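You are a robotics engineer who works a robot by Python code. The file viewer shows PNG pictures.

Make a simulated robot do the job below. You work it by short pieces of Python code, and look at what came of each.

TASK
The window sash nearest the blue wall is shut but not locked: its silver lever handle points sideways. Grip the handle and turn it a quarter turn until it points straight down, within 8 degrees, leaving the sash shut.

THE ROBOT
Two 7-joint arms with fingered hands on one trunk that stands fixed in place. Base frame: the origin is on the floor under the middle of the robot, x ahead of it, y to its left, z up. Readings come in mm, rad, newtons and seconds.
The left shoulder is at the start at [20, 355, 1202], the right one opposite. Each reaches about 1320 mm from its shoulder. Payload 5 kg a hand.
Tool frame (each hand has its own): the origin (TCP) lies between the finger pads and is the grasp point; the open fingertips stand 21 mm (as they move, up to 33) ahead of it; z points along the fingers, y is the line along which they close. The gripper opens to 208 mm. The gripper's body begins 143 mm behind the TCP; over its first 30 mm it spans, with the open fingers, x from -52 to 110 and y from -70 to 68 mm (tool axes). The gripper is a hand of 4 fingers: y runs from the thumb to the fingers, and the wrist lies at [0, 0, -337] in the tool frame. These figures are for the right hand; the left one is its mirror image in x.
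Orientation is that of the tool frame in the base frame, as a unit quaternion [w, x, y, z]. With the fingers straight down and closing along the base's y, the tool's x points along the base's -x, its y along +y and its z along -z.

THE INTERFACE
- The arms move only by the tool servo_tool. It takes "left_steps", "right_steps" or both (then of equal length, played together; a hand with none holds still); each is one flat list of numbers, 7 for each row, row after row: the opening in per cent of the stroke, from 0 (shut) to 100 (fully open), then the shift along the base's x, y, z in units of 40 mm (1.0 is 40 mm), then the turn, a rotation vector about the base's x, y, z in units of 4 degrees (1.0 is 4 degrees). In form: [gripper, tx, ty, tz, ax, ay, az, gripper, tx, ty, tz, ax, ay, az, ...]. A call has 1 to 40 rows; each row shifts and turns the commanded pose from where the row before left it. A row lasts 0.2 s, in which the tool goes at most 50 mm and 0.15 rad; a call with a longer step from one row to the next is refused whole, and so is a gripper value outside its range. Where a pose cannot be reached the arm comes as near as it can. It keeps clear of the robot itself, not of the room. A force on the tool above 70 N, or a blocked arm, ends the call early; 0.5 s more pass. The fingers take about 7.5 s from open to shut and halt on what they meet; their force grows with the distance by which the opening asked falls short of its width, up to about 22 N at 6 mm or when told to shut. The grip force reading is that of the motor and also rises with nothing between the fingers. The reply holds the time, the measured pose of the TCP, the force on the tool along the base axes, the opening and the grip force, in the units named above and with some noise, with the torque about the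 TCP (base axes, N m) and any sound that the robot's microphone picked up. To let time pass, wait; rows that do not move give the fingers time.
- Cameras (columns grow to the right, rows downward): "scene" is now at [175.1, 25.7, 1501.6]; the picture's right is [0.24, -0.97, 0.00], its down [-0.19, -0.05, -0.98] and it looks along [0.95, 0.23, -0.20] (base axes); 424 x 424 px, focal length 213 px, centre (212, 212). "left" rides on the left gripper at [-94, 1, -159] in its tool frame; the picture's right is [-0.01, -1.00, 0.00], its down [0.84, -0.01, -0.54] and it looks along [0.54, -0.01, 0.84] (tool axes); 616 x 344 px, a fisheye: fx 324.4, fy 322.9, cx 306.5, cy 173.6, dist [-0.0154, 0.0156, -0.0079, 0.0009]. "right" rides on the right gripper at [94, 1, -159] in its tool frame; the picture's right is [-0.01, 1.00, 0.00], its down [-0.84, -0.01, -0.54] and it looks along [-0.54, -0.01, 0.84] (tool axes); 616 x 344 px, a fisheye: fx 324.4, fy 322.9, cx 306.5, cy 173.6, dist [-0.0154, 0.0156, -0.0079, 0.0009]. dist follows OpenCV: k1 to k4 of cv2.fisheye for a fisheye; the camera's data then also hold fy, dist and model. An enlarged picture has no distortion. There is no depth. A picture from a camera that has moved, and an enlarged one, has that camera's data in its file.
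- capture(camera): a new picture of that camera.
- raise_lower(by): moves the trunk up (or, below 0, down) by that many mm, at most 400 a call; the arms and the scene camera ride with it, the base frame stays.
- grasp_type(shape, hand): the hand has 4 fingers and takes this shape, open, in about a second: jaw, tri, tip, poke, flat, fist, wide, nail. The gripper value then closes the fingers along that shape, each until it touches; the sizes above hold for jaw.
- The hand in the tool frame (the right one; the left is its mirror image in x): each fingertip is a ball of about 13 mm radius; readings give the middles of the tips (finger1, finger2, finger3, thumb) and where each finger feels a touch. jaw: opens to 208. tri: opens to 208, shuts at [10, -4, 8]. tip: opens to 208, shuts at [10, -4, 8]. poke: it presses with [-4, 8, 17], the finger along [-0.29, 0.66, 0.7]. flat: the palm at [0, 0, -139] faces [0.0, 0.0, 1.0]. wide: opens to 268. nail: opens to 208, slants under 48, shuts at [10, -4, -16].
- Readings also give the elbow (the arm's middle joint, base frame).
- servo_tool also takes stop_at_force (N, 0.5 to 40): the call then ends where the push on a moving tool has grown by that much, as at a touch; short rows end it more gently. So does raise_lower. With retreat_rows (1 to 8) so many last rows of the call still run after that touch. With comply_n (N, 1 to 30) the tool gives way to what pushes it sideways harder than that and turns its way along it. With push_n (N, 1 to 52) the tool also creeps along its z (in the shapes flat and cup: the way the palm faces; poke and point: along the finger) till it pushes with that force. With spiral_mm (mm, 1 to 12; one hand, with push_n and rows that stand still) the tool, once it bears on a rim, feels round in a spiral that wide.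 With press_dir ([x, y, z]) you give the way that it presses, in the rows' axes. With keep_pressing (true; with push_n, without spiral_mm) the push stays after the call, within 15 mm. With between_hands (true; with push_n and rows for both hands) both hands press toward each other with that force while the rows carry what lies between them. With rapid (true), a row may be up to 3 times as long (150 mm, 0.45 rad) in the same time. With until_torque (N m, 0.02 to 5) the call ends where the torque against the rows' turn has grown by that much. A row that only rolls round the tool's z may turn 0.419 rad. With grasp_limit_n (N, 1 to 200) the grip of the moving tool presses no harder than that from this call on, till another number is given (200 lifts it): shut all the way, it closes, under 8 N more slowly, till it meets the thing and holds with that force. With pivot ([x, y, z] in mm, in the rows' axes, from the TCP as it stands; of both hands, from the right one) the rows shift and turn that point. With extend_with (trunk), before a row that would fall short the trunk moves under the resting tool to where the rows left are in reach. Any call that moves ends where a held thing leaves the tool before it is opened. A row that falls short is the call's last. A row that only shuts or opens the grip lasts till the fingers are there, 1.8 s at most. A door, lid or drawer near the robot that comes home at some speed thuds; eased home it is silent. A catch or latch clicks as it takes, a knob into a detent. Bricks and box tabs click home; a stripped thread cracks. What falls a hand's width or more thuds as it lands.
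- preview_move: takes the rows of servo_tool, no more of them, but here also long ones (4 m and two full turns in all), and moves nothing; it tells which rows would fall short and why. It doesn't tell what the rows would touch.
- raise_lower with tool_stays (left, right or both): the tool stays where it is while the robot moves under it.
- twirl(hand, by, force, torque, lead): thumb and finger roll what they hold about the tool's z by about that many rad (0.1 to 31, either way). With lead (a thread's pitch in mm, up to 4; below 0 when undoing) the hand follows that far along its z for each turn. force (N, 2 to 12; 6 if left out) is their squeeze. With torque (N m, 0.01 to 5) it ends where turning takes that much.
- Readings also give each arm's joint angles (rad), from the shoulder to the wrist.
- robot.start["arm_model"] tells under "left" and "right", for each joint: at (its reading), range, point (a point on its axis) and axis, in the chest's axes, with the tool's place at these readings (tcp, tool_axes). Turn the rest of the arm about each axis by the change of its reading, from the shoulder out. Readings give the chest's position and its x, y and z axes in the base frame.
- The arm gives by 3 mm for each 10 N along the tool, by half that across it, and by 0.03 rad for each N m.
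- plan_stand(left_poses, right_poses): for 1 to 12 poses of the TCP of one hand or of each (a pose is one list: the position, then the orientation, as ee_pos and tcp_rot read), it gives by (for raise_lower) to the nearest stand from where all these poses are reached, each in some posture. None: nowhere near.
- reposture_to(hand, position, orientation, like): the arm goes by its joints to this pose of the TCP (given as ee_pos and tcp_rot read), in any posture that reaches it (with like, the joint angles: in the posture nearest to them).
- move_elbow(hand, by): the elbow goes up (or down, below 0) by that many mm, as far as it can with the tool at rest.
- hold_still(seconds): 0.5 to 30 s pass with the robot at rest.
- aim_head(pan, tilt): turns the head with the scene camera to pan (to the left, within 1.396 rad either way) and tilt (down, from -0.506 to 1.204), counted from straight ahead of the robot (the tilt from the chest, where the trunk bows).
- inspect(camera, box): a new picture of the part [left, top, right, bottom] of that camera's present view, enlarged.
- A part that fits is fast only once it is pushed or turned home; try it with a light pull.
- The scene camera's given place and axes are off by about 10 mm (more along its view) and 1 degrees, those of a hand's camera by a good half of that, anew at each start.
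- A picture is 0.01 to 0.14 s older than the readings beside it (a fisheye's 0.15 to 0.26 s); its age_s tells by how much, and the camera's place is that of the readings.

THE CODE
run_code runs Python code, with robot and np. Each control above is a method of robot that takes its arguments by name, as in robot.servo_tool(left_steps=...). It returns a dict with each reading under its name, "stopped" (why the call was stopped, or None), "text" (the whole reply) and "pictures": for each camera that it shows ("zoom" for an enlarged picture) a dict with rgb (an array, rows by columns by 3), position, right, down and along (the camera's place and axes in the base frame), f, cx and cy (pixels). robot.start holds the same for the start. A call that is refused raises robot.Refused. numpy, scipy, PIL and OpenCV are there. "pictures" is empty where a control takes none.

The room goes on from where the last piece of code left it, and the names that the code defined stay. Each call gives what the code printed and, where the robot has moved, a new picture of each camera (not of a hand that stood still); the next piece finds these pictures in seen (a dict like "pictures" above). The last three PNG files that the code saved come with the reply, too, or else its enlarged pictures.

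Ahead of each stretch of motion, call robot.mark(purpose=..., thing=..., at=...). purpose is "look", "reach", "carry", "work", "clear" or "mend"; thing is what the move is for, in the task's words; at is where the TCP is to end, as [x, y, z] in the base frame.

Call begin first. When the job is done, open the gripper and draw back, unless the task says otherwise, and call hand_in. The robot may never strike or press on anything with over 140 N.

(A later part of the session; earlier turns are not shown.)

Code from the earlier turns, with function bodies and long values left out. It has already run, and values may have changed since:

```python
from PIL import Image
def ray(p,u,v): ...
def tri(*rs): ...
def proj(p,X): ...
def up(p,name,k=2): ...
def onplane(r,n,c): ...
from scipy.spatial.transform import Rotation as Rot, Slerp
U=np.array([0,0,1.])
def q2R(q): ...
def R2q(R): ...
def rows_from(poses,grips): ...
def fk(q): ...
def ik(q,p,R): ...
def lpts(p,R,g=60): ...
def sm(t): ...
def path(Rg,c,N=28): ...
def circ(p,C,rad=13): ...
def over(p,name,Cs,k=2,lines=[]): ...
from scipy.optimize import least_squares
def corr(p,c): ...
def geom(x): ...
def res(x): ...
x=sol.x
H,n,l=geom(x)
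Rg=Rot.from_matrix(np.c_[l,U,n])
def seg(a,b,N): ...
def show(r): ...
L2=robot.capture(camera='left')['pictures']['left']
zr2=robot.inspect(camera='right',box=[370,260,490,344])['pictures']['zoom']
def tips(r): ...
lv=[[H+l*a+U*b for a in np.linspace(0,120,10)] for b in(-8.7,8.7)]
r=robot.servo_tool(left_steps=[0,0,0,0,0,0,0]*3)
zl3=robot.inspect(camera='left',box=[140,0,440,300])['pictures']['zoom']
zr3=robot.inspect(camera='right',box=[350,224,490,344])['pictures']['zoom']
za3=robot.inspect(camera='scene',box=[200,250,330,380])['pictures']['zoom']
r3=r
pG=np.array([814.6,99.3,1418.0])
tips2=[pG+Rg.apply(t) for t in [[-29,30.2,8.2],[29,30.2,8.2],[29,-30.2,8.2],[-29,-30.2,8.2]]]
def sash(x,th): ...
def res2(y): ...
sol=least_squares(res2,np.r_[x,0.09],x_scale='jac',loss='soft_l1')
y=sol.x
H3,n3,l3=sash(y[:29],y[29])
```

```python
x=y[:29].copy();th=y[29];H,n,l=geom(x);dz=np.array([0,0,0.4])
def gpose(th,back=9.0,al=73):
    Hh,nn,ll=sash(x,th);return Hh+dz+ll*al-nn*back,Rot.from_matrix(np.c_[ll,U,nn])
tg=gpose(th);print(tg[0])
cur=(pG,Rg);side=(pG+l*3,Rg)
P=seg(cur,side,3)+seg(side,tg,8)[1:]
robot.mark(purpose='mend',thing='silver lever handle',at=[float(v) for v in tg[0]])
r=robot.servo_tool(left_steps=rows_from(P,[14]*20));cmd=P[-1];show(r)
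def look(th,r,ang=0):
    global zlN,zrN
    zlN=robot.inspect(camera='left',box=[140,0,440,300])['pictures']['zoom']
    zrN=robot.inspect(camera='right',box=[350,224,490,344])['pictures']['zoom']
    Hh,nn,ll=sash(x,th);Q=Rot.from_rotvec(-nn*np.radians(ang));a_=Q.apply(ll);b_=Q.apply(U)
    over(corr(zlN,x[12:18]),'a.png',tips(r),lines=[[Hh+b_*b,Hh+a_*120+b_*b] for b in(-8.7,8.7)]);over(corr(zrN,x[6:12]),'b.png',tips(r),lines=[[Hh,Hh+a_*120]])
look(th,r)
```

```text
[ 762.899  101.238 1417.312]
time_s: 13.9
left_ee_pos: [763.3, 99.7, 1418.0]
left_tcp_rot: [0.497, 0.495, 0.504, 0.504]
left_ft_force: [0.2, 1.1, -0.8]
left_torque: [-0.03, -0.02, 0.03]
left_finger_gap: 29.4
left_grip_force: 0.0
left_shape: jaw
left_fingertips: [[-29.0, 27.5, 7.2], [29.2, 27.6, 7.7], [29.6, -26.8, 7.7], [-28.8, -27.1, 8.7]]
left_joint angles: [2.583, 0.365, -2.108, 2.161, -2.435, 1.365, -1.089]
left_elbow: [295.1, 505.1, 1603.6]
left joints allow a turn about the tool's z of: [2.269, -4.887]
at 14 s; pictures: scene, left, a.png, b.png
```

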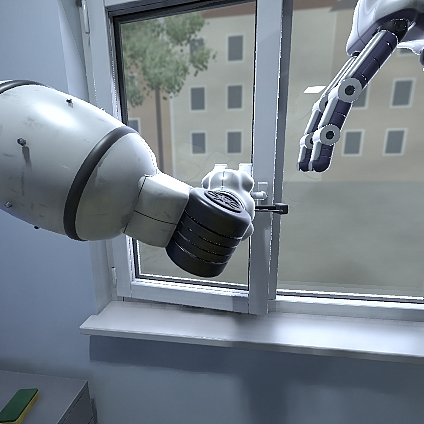

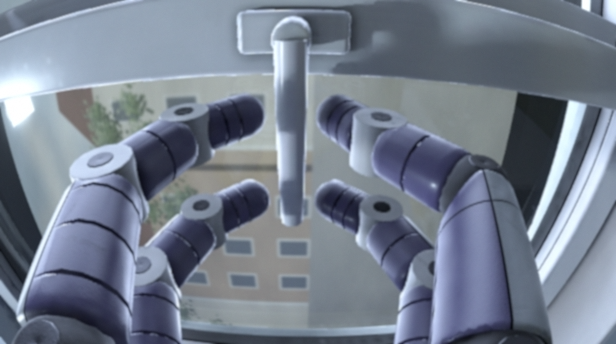

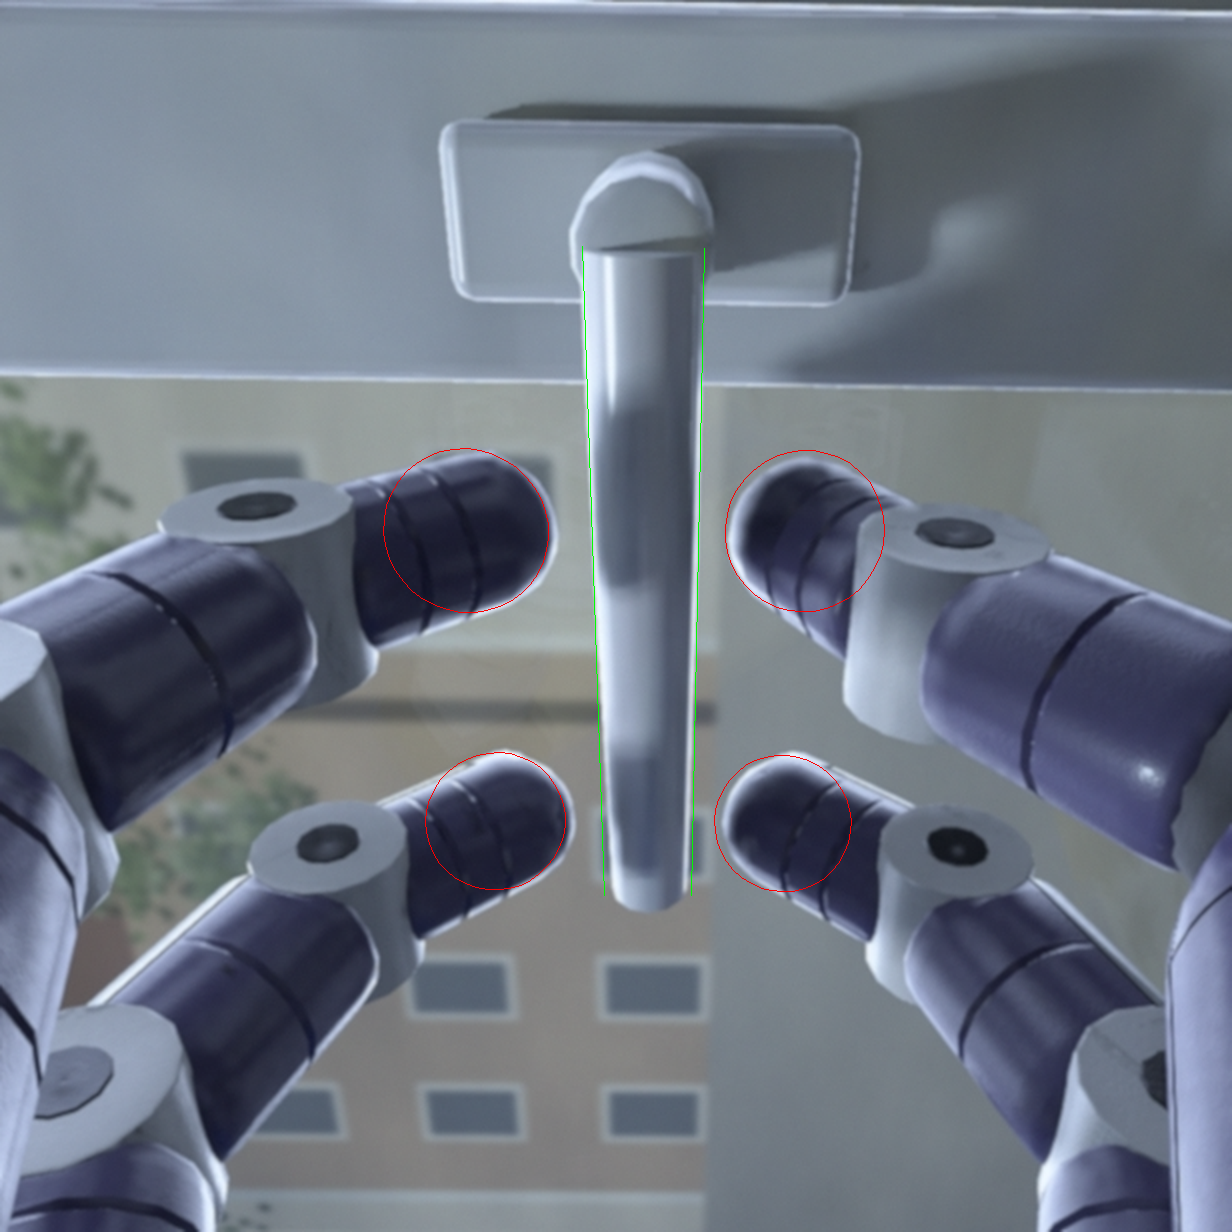

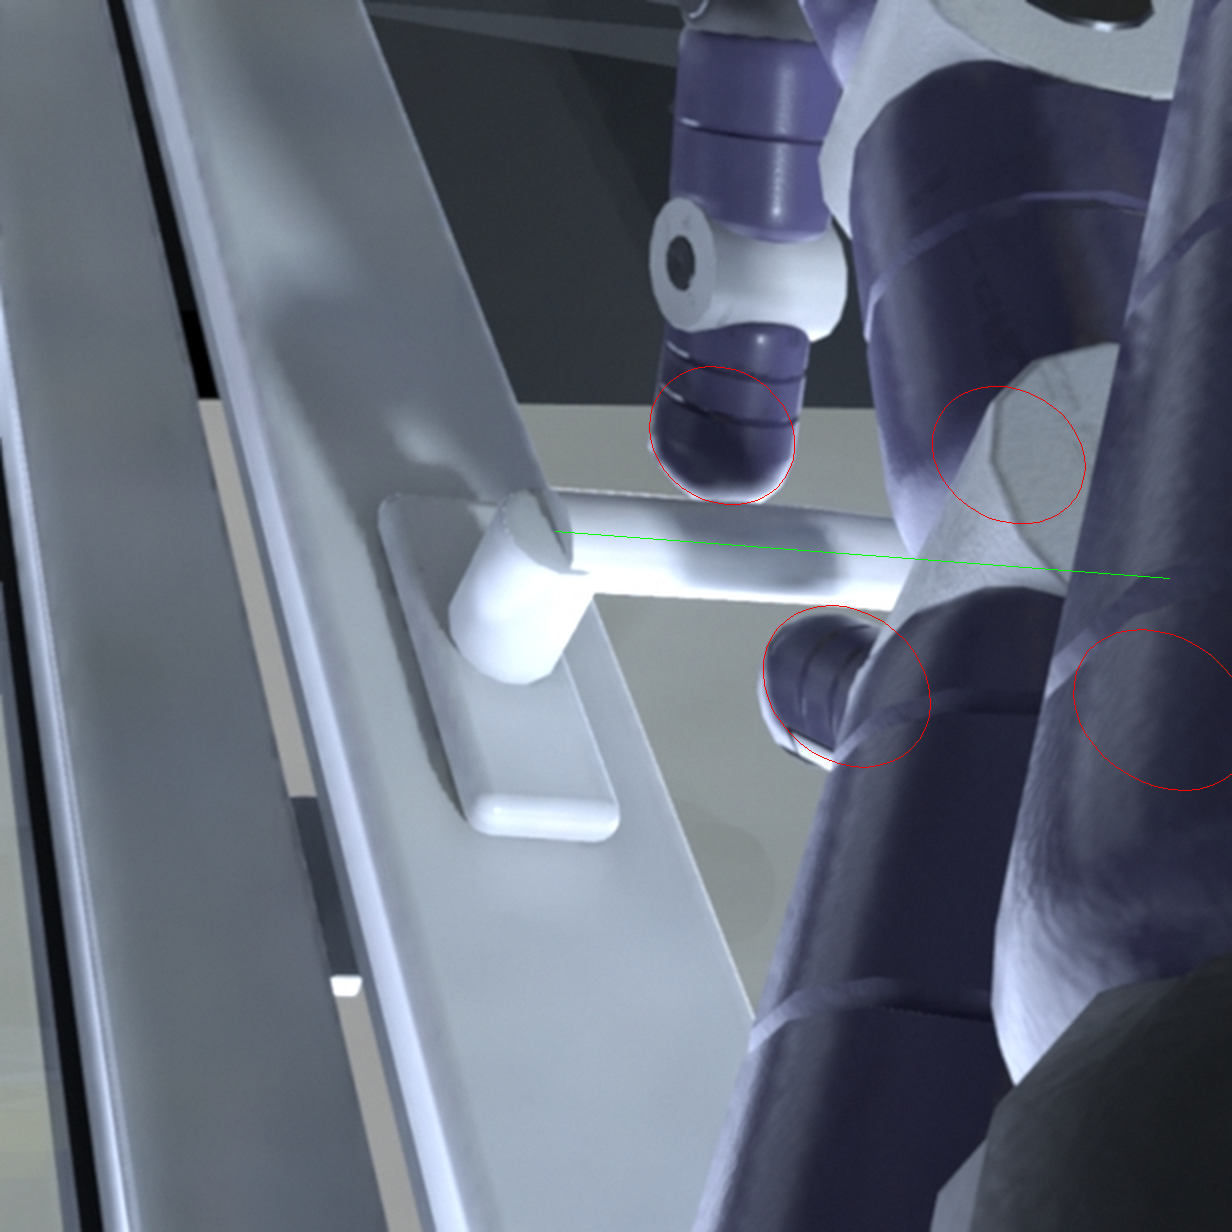

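```python
th2=th-3/525
tg=gpose(th2,back=9.5)
P=seg(cmd,tg,2);P+= [P[-1]]*3
r=robot.servo_tool(left_steps=rows_from(P,[11.5,9.5,6.7,6.7,6.7]),grasp_limit_n=6);cmd=P[-1];show(r)
look(th2,r)
```

```text
time_s: 15.5
left_ee_pos: [765.8, 99.7, 1418.2]
left_tcp_rot: [0.498, 0.494, 0.504, 0.504]
left_ft_force: [-0.4, -0.2, 0.5]
left_mean force: [0.57, -0.43, 0.62]
left_torque: [-0.03, 0.01, 0.05]
left_finger_gap: 16.9
left_grip_force: 6.0
left_shape: jaw
left_fingertips: [[-29.0, 18.7, 8.0], [28.2, 19.1, 7.8], [28.9, -19.4, 8.5], [-29.2, -20.3, 7.0]]
left_touch: [[-28.8, 7.2, 7.2], [30.2, 7.8, 8.5], [28.6, -9.1, 8.1], [-28.5, -9.3, 7.7]]
left_joint angles: [2.58, 0.365, -2.108, 2.157, -2.436, 1.363, -1.091]
left_elbow: [296.6, 506.9, 1603.6]
left joints allow a turn about the tool's z of: [2.269, -4.887]
at 16 s; pictures: scene, left, a.png, b.png
```

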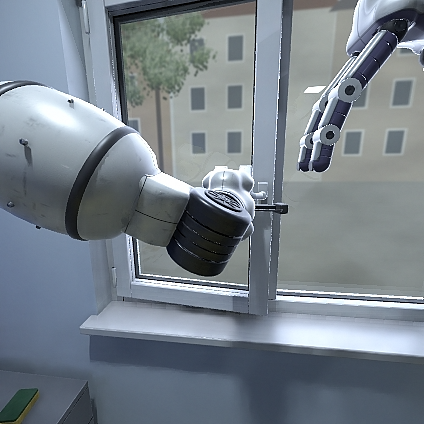

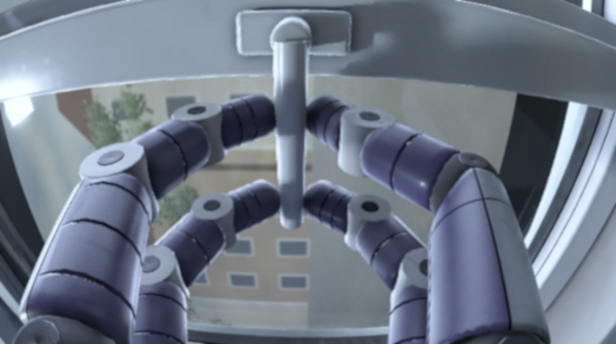

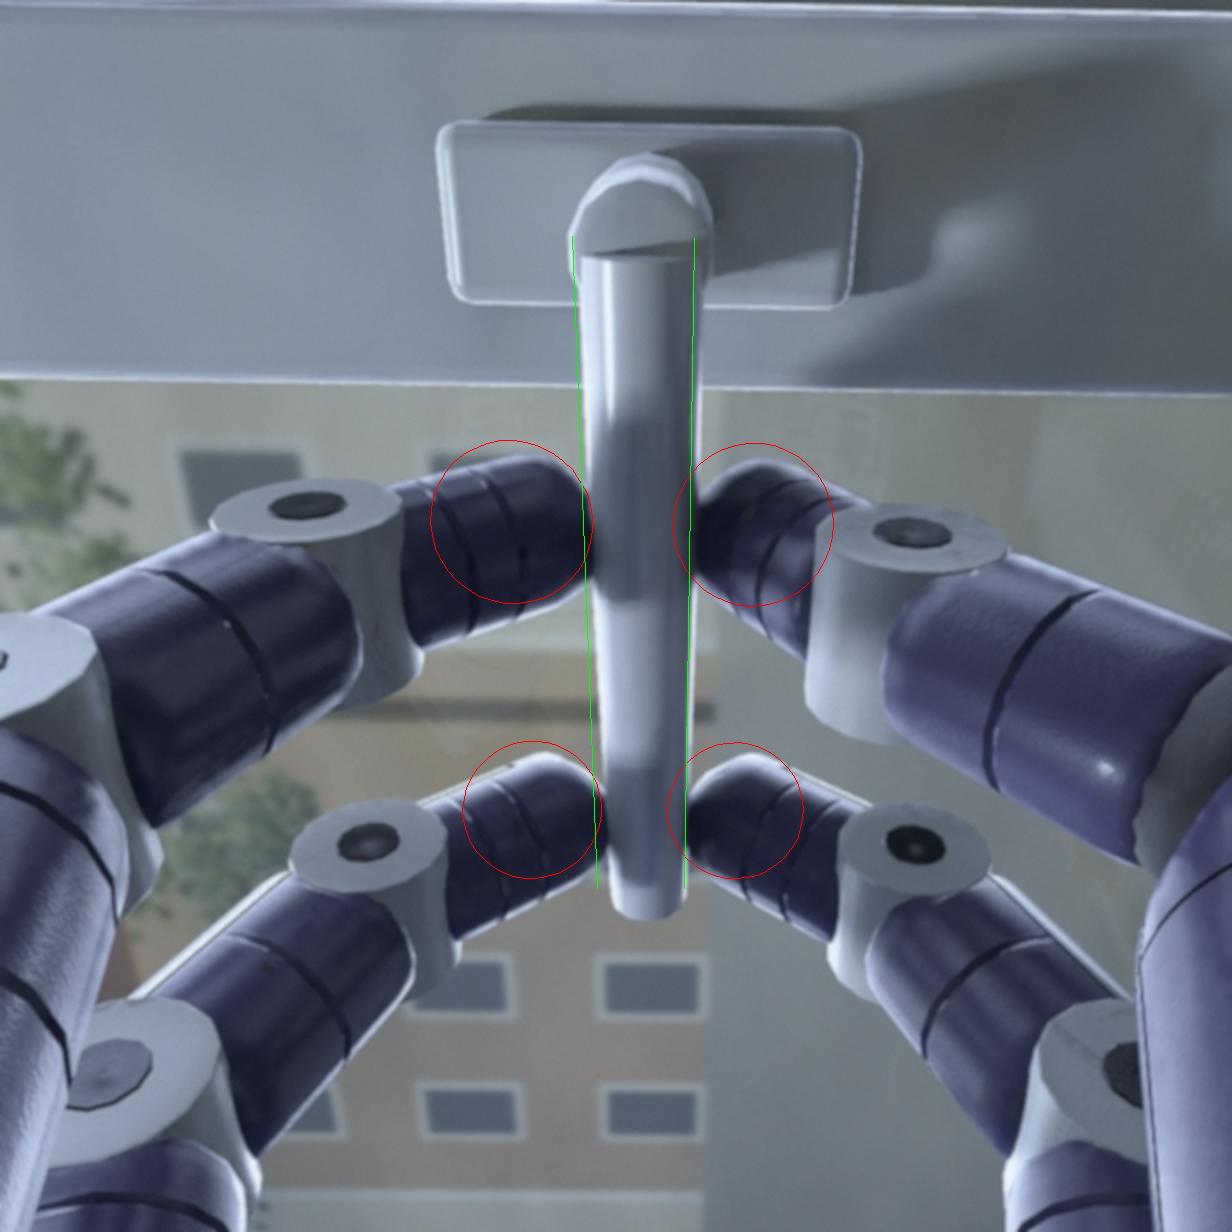

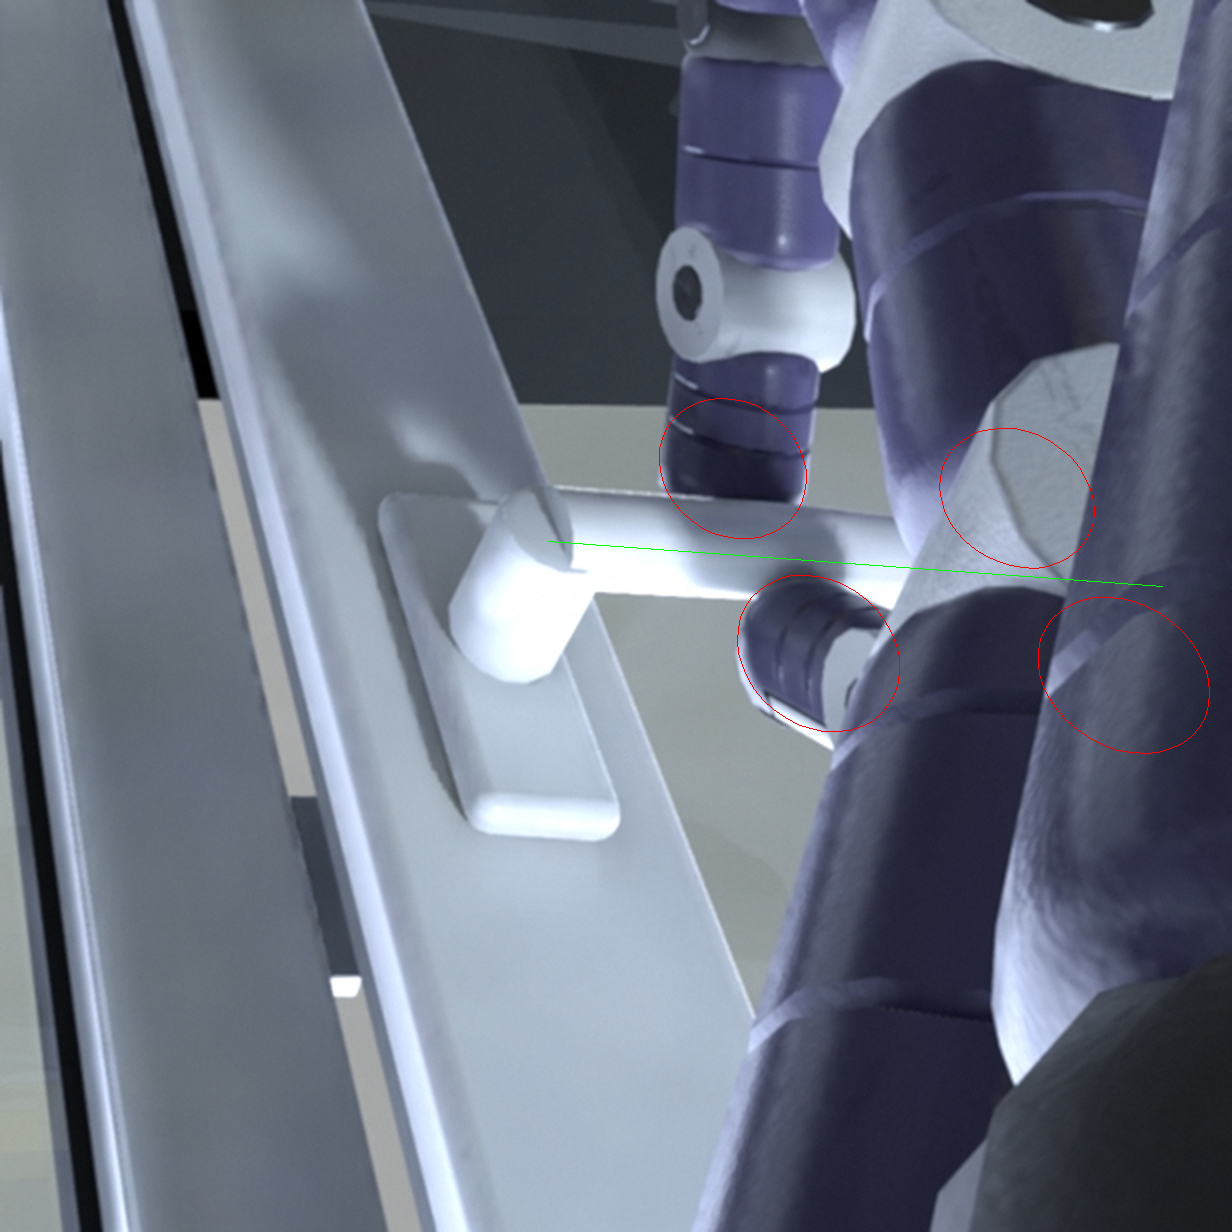

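```python
N=14
off=np.array([0,-0.3,0])
P=[cmd]+[(gpose(th2*(1-sm(t)),back=9.5)[0]+off*t,gpose(th2*(1-sm(t)))[1]) for t in np.linspace(0,1,N+1)[1:]]
robot.mark(purpose='mend',thing='window sash',at=[float(v) for v in P[-1][0]])
r=robot.servo_tool(left_steps=rows_from(P,[6.7]*N),grasp_limit_n=8,stop_at_force=6);cmd=P[-1];print(cmd[0]);show(r)
look(0,r)
zr4=robot.inspect(camera='right',box=[370,260,490,344])['pictures']['zoom']
Image.fromarray(np.dstack([zr4['rgb'][...,1],zr2['rgb'][...,1],zr2['rgb'][...,1]])).resize((1232,1232),Image.LANCZOS).save('c.png')
```

```text
[ 808.416   98.335 1417.312]
time_s: 18.8
left_ee_pos: [810.2, 98.7, 1419.2]
left_tcp_rot: [0.472, 0.47, 0.528, 0.527]
left_ft_force: [1.4, 1.1, 0.3]
left_torque: [-0.02, 0.01, 0.02]
left_finger_gap: 18.3
left_grip_force: 8.3
left_shape: jaw
left_fingertips: [[-29.5, 18.1, 7.1], [29.6, 17.4, 7.9], [28.7, -20.4, 6.9], [-29.2, -20.3, 7.0]]
left_touch: [[-29.3, 8.4, 6.2], [28.8, 8.0, 7.7], [29.0, -9.2, 7.4], [-29.4, -9.4, 6.2]]
left_joint angles: [2.539, 0.279, -2.128, 2.025, -2.393, 1.395, -1.103]
left_elbow: [320.5, 465.9, 1602.8]
left joints allow a turn about the tool's z of: [2.269, -4.712]
at 19 s; pictures: scene, left, a.png, b.png, c.png
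```

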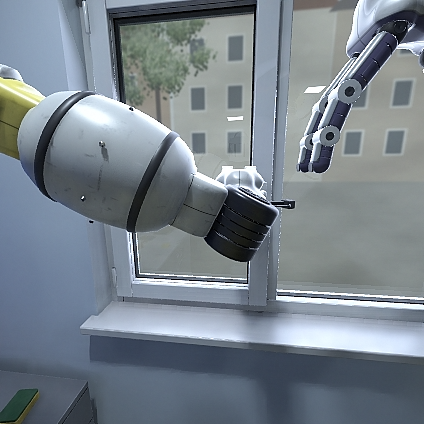

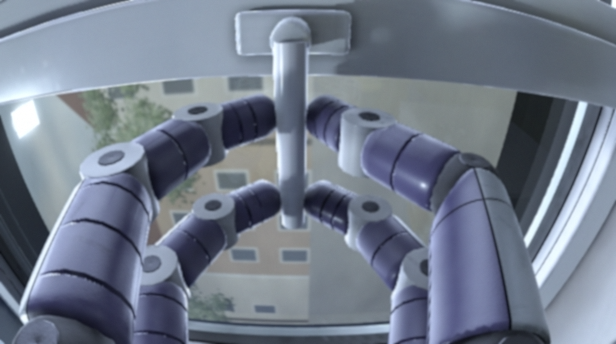

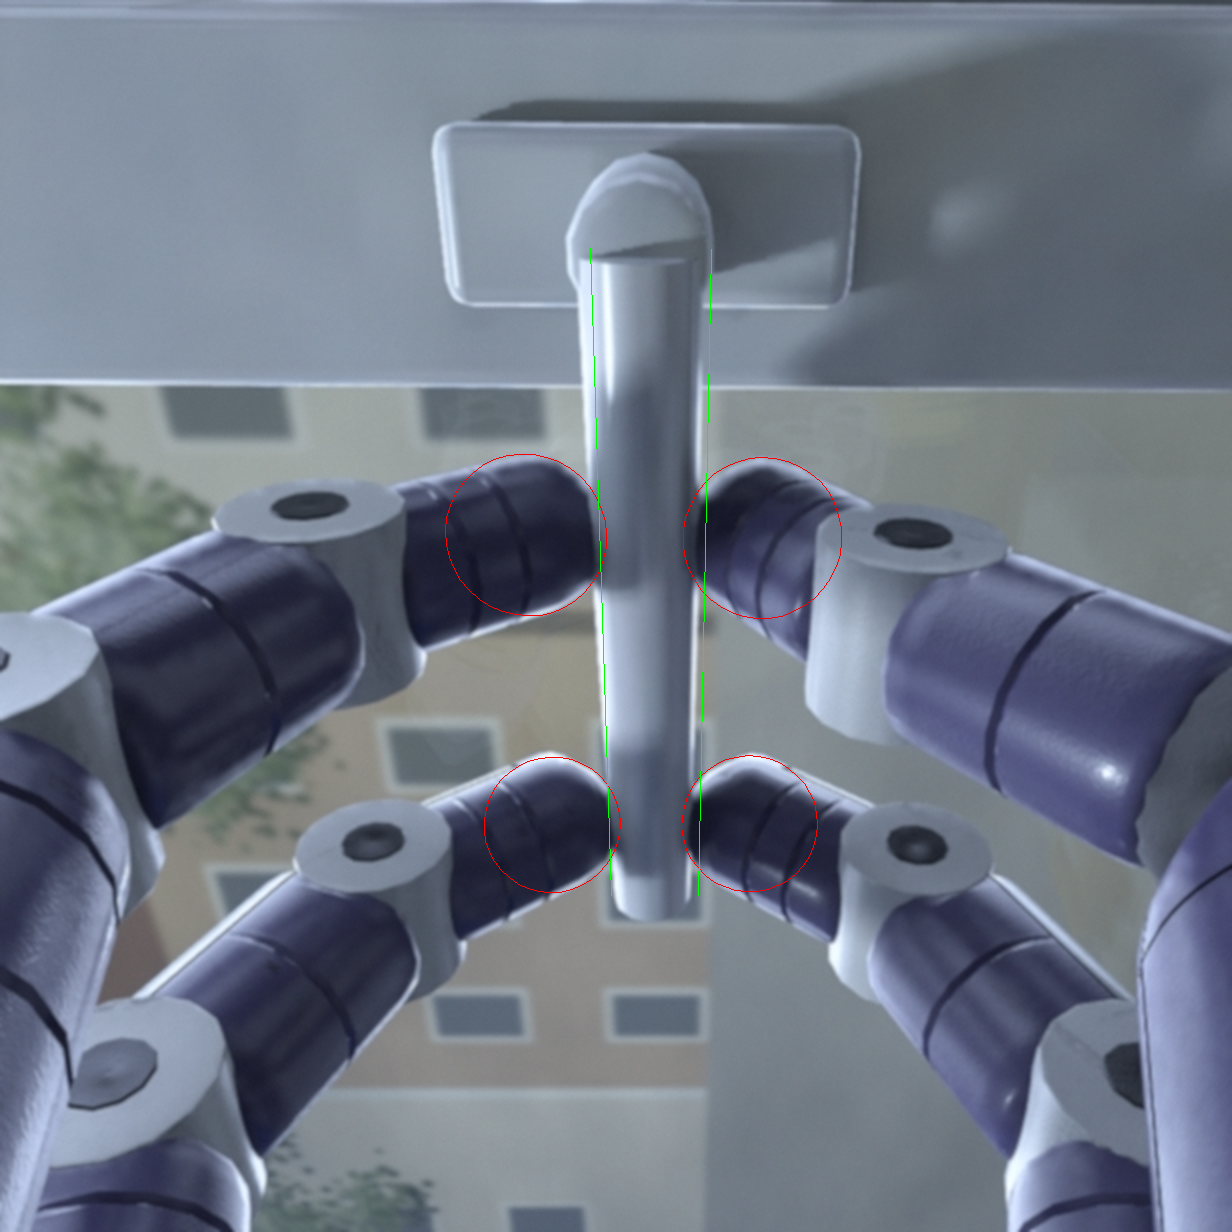

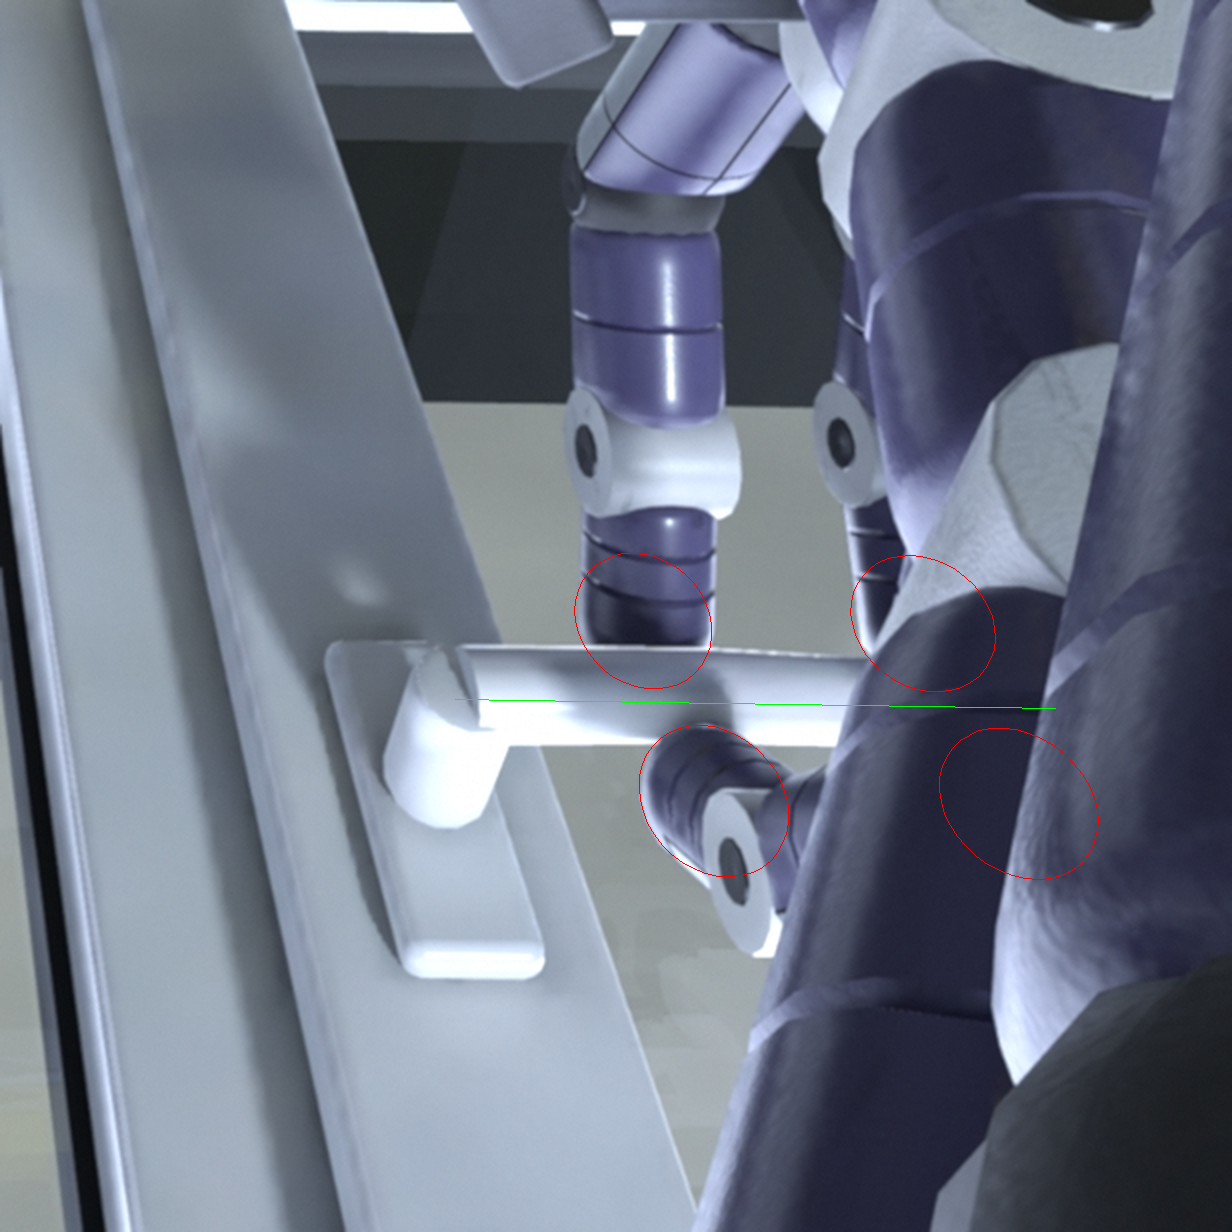

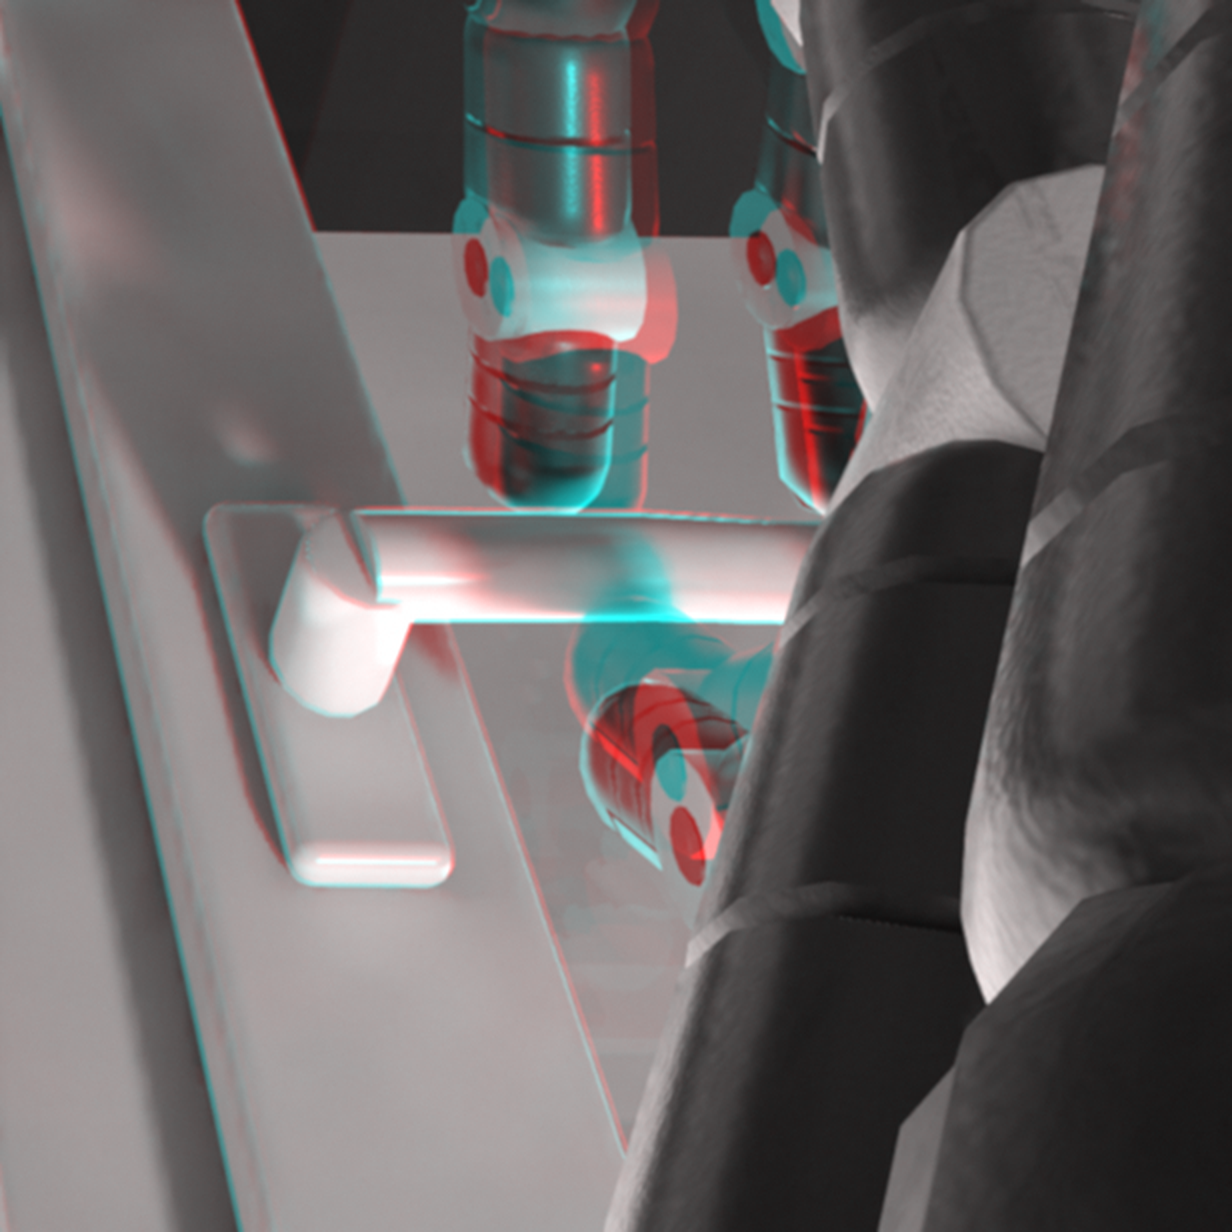

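```python
C0=cmd[0]+n*1.3;Rc=cmd[1];piv=C0-l*72.8-U*0.3
def arc(a):
    Q=Rot.from_rotvec(-n*np.radians(a));return piv+Q.apply(C0-piv),Q*Rc
angs=[0,0,1,3,6,10,14,18,22,25]
P=[cmd]+[arc(a) for a in angs]
robot.mark(purpose='work',thing='silver lever handle',at=[float(v) for v in arc(90)[0]])
r=robot.servo_tool(left_steps=rows_from(P,[6.7]*40),grasp_limit_n=14,stop_at_force=28);cmd=P[-1];print(cmd[0]);show(r)
look(0,r,25)
```

```text
[ 810.47    91.832 1386.517]
time_s: 21.3
left_ee_pos: [810.9, 92.9, 1393.5]
left_tcp_rot: [0.571, 0.347, 0.614, 0.42]
left_ft_force: [-0.6, 4.6, 10.8]
left_torque: [0.51, 0.01, 0.29]
left_finger_gap: 18.2
left_grip_force: 13.9
left_shape: jaw
left_fingertips: [[-29.5, 18.1, 7.1], [28.4, 23.8, 8.4], [29.7, -14.2, 5.8], [-29.3, -18.0, 6.7]]
left_touch: [[-29.0, 8.1, 5.4], [29.4, 13.8, 7.7], [27.6, -3.8, 6.6], [-29.1, -9.3, 5.3]]
left_joint angles: [2.412, 0.307, -2.039, 2.035, -2.475, 1.504, -0.73]
left_elbow: [365.1, 476.2, 1561.3]
left joints allow a turn about the tool's z of: [2.793, -4.189]
at 21 s; pictures: scene, left, a.png, b.png
```

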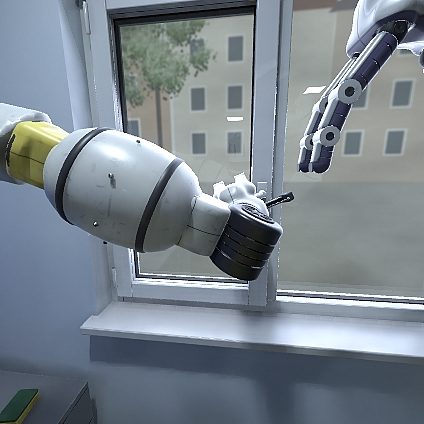

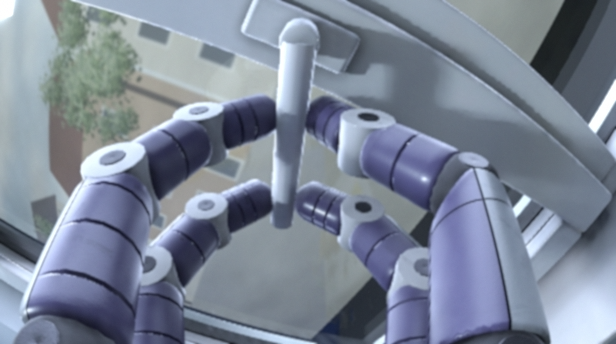

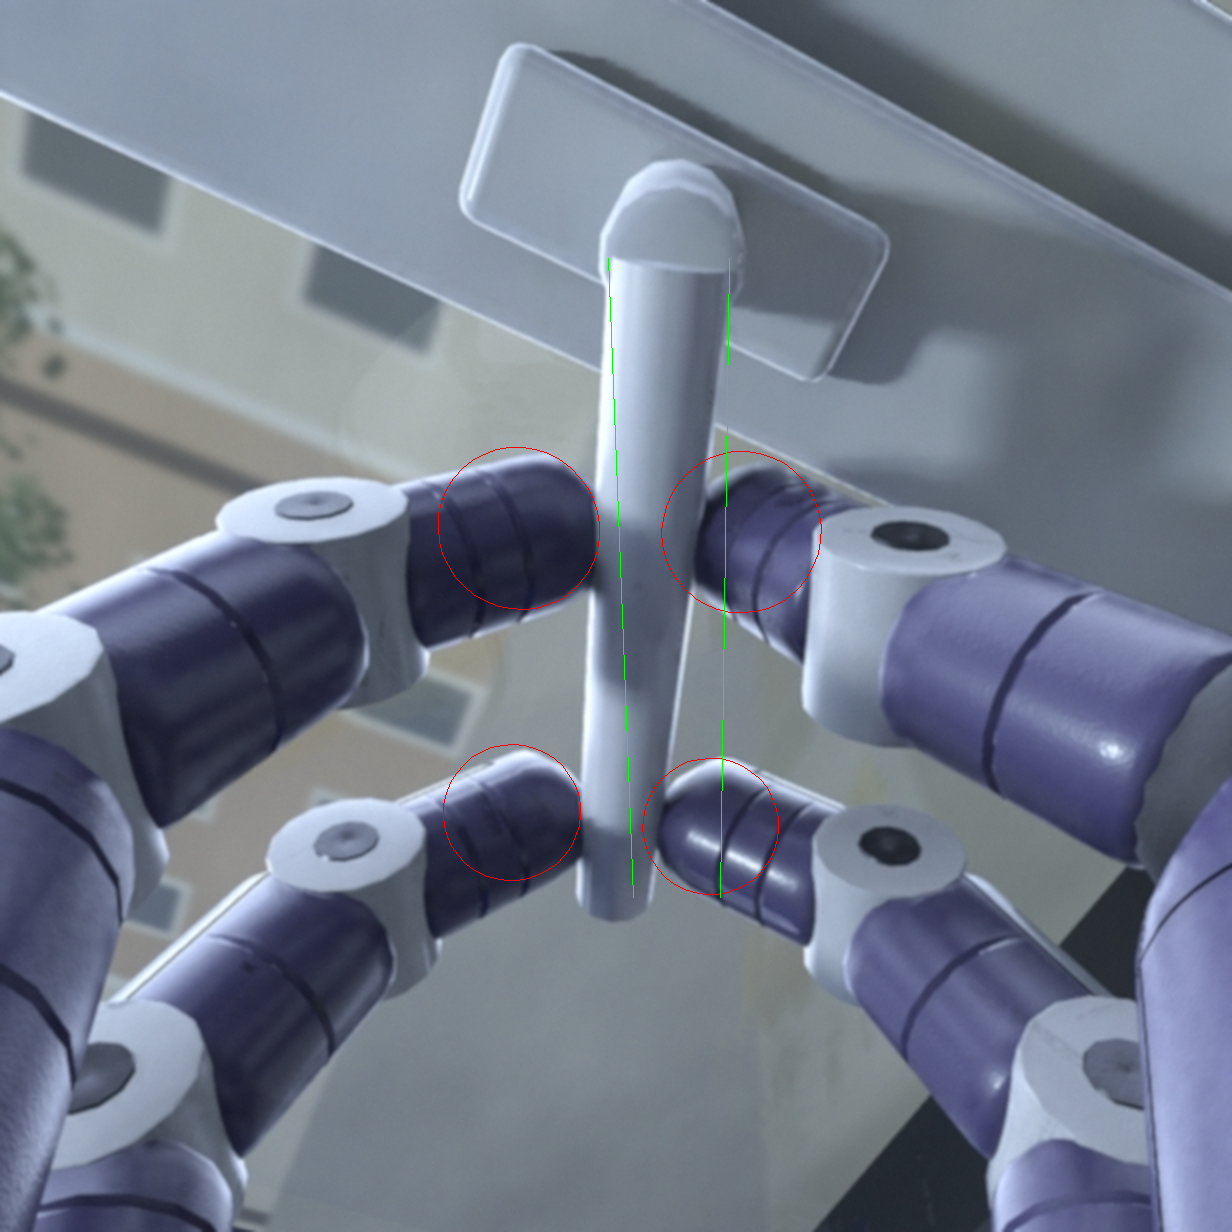

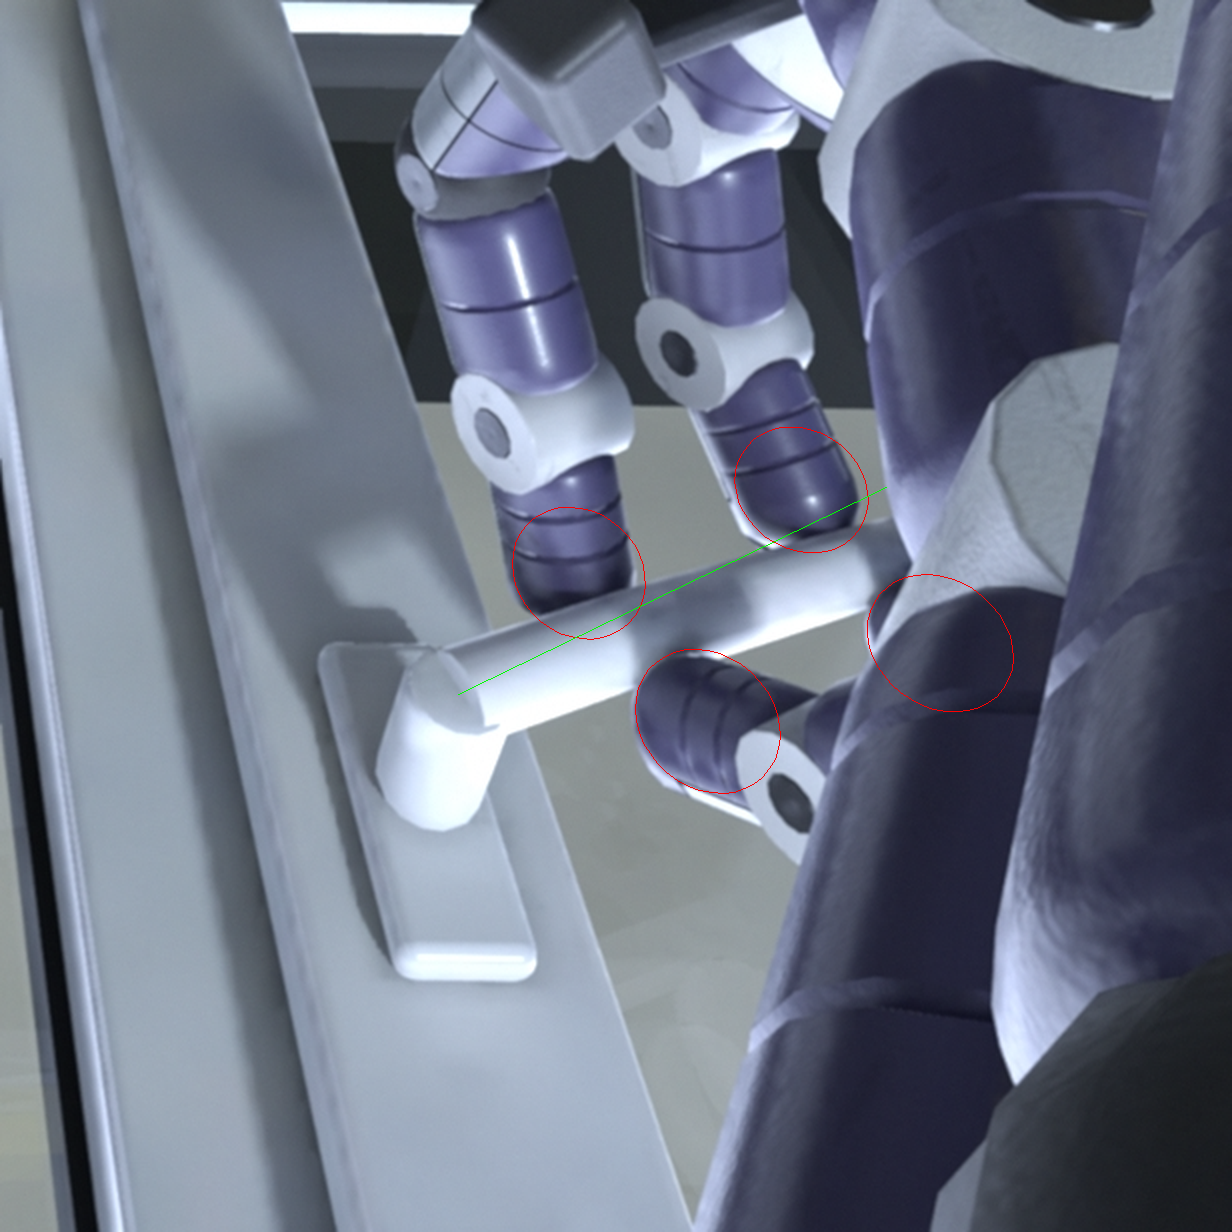

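```python
angs=[28]+list(range(32,89,4))+[91.5,94,96]
P=[cmd]+[(arc(a)[0]-n*0.8*min(1,(a-25)/20),arc(a)[1]) for a in angs]
r=robot.servo_tool(left_steps=rows_from(P,[6.7]*40),stop_at_force=20);cmd=P[-1];print(cmd[0]);show(r)
look(0,r,90)
```

```text
[ 818.045   18.803 1344.579]
time_s: 25.6
left_ee_pos: [818.0, 23.3, 1347.2]
left_tcp_rot: [0.707, -0.077, 0.703, 0.014]
left_ft_force: [-2.7, 12.5, 1.8]
left_torque: [0.52, 0.28, 0.11]
left_finger_gap: 18.2
left_grip_force: 14.0
left_shape: jaw
left_fingertips: [[-29.5, 18.1, 7.1], [28.4, 23.8, 8.4], [28.6, -14.6, 6.4], [-28.4, -19.9, 7.0]]
left_touch: [[-29.2, 8.1, 5.9], [30.5, 12.9, 6.7], [27.4, -4.0, 6.7], [-30.0, -9.3, 5.6]]
left_joint angles: [2.203, 0.209, -1.899, 1.948, -2.569, 1.655, 0.443]
left_elbow: [436.3, 426.5, 1490.3]
left joints allow a turn about the tool's z of: [2.967, -2.793]
heard: thud
at 26 s; pictures: scene, left, a.png, b.png
```

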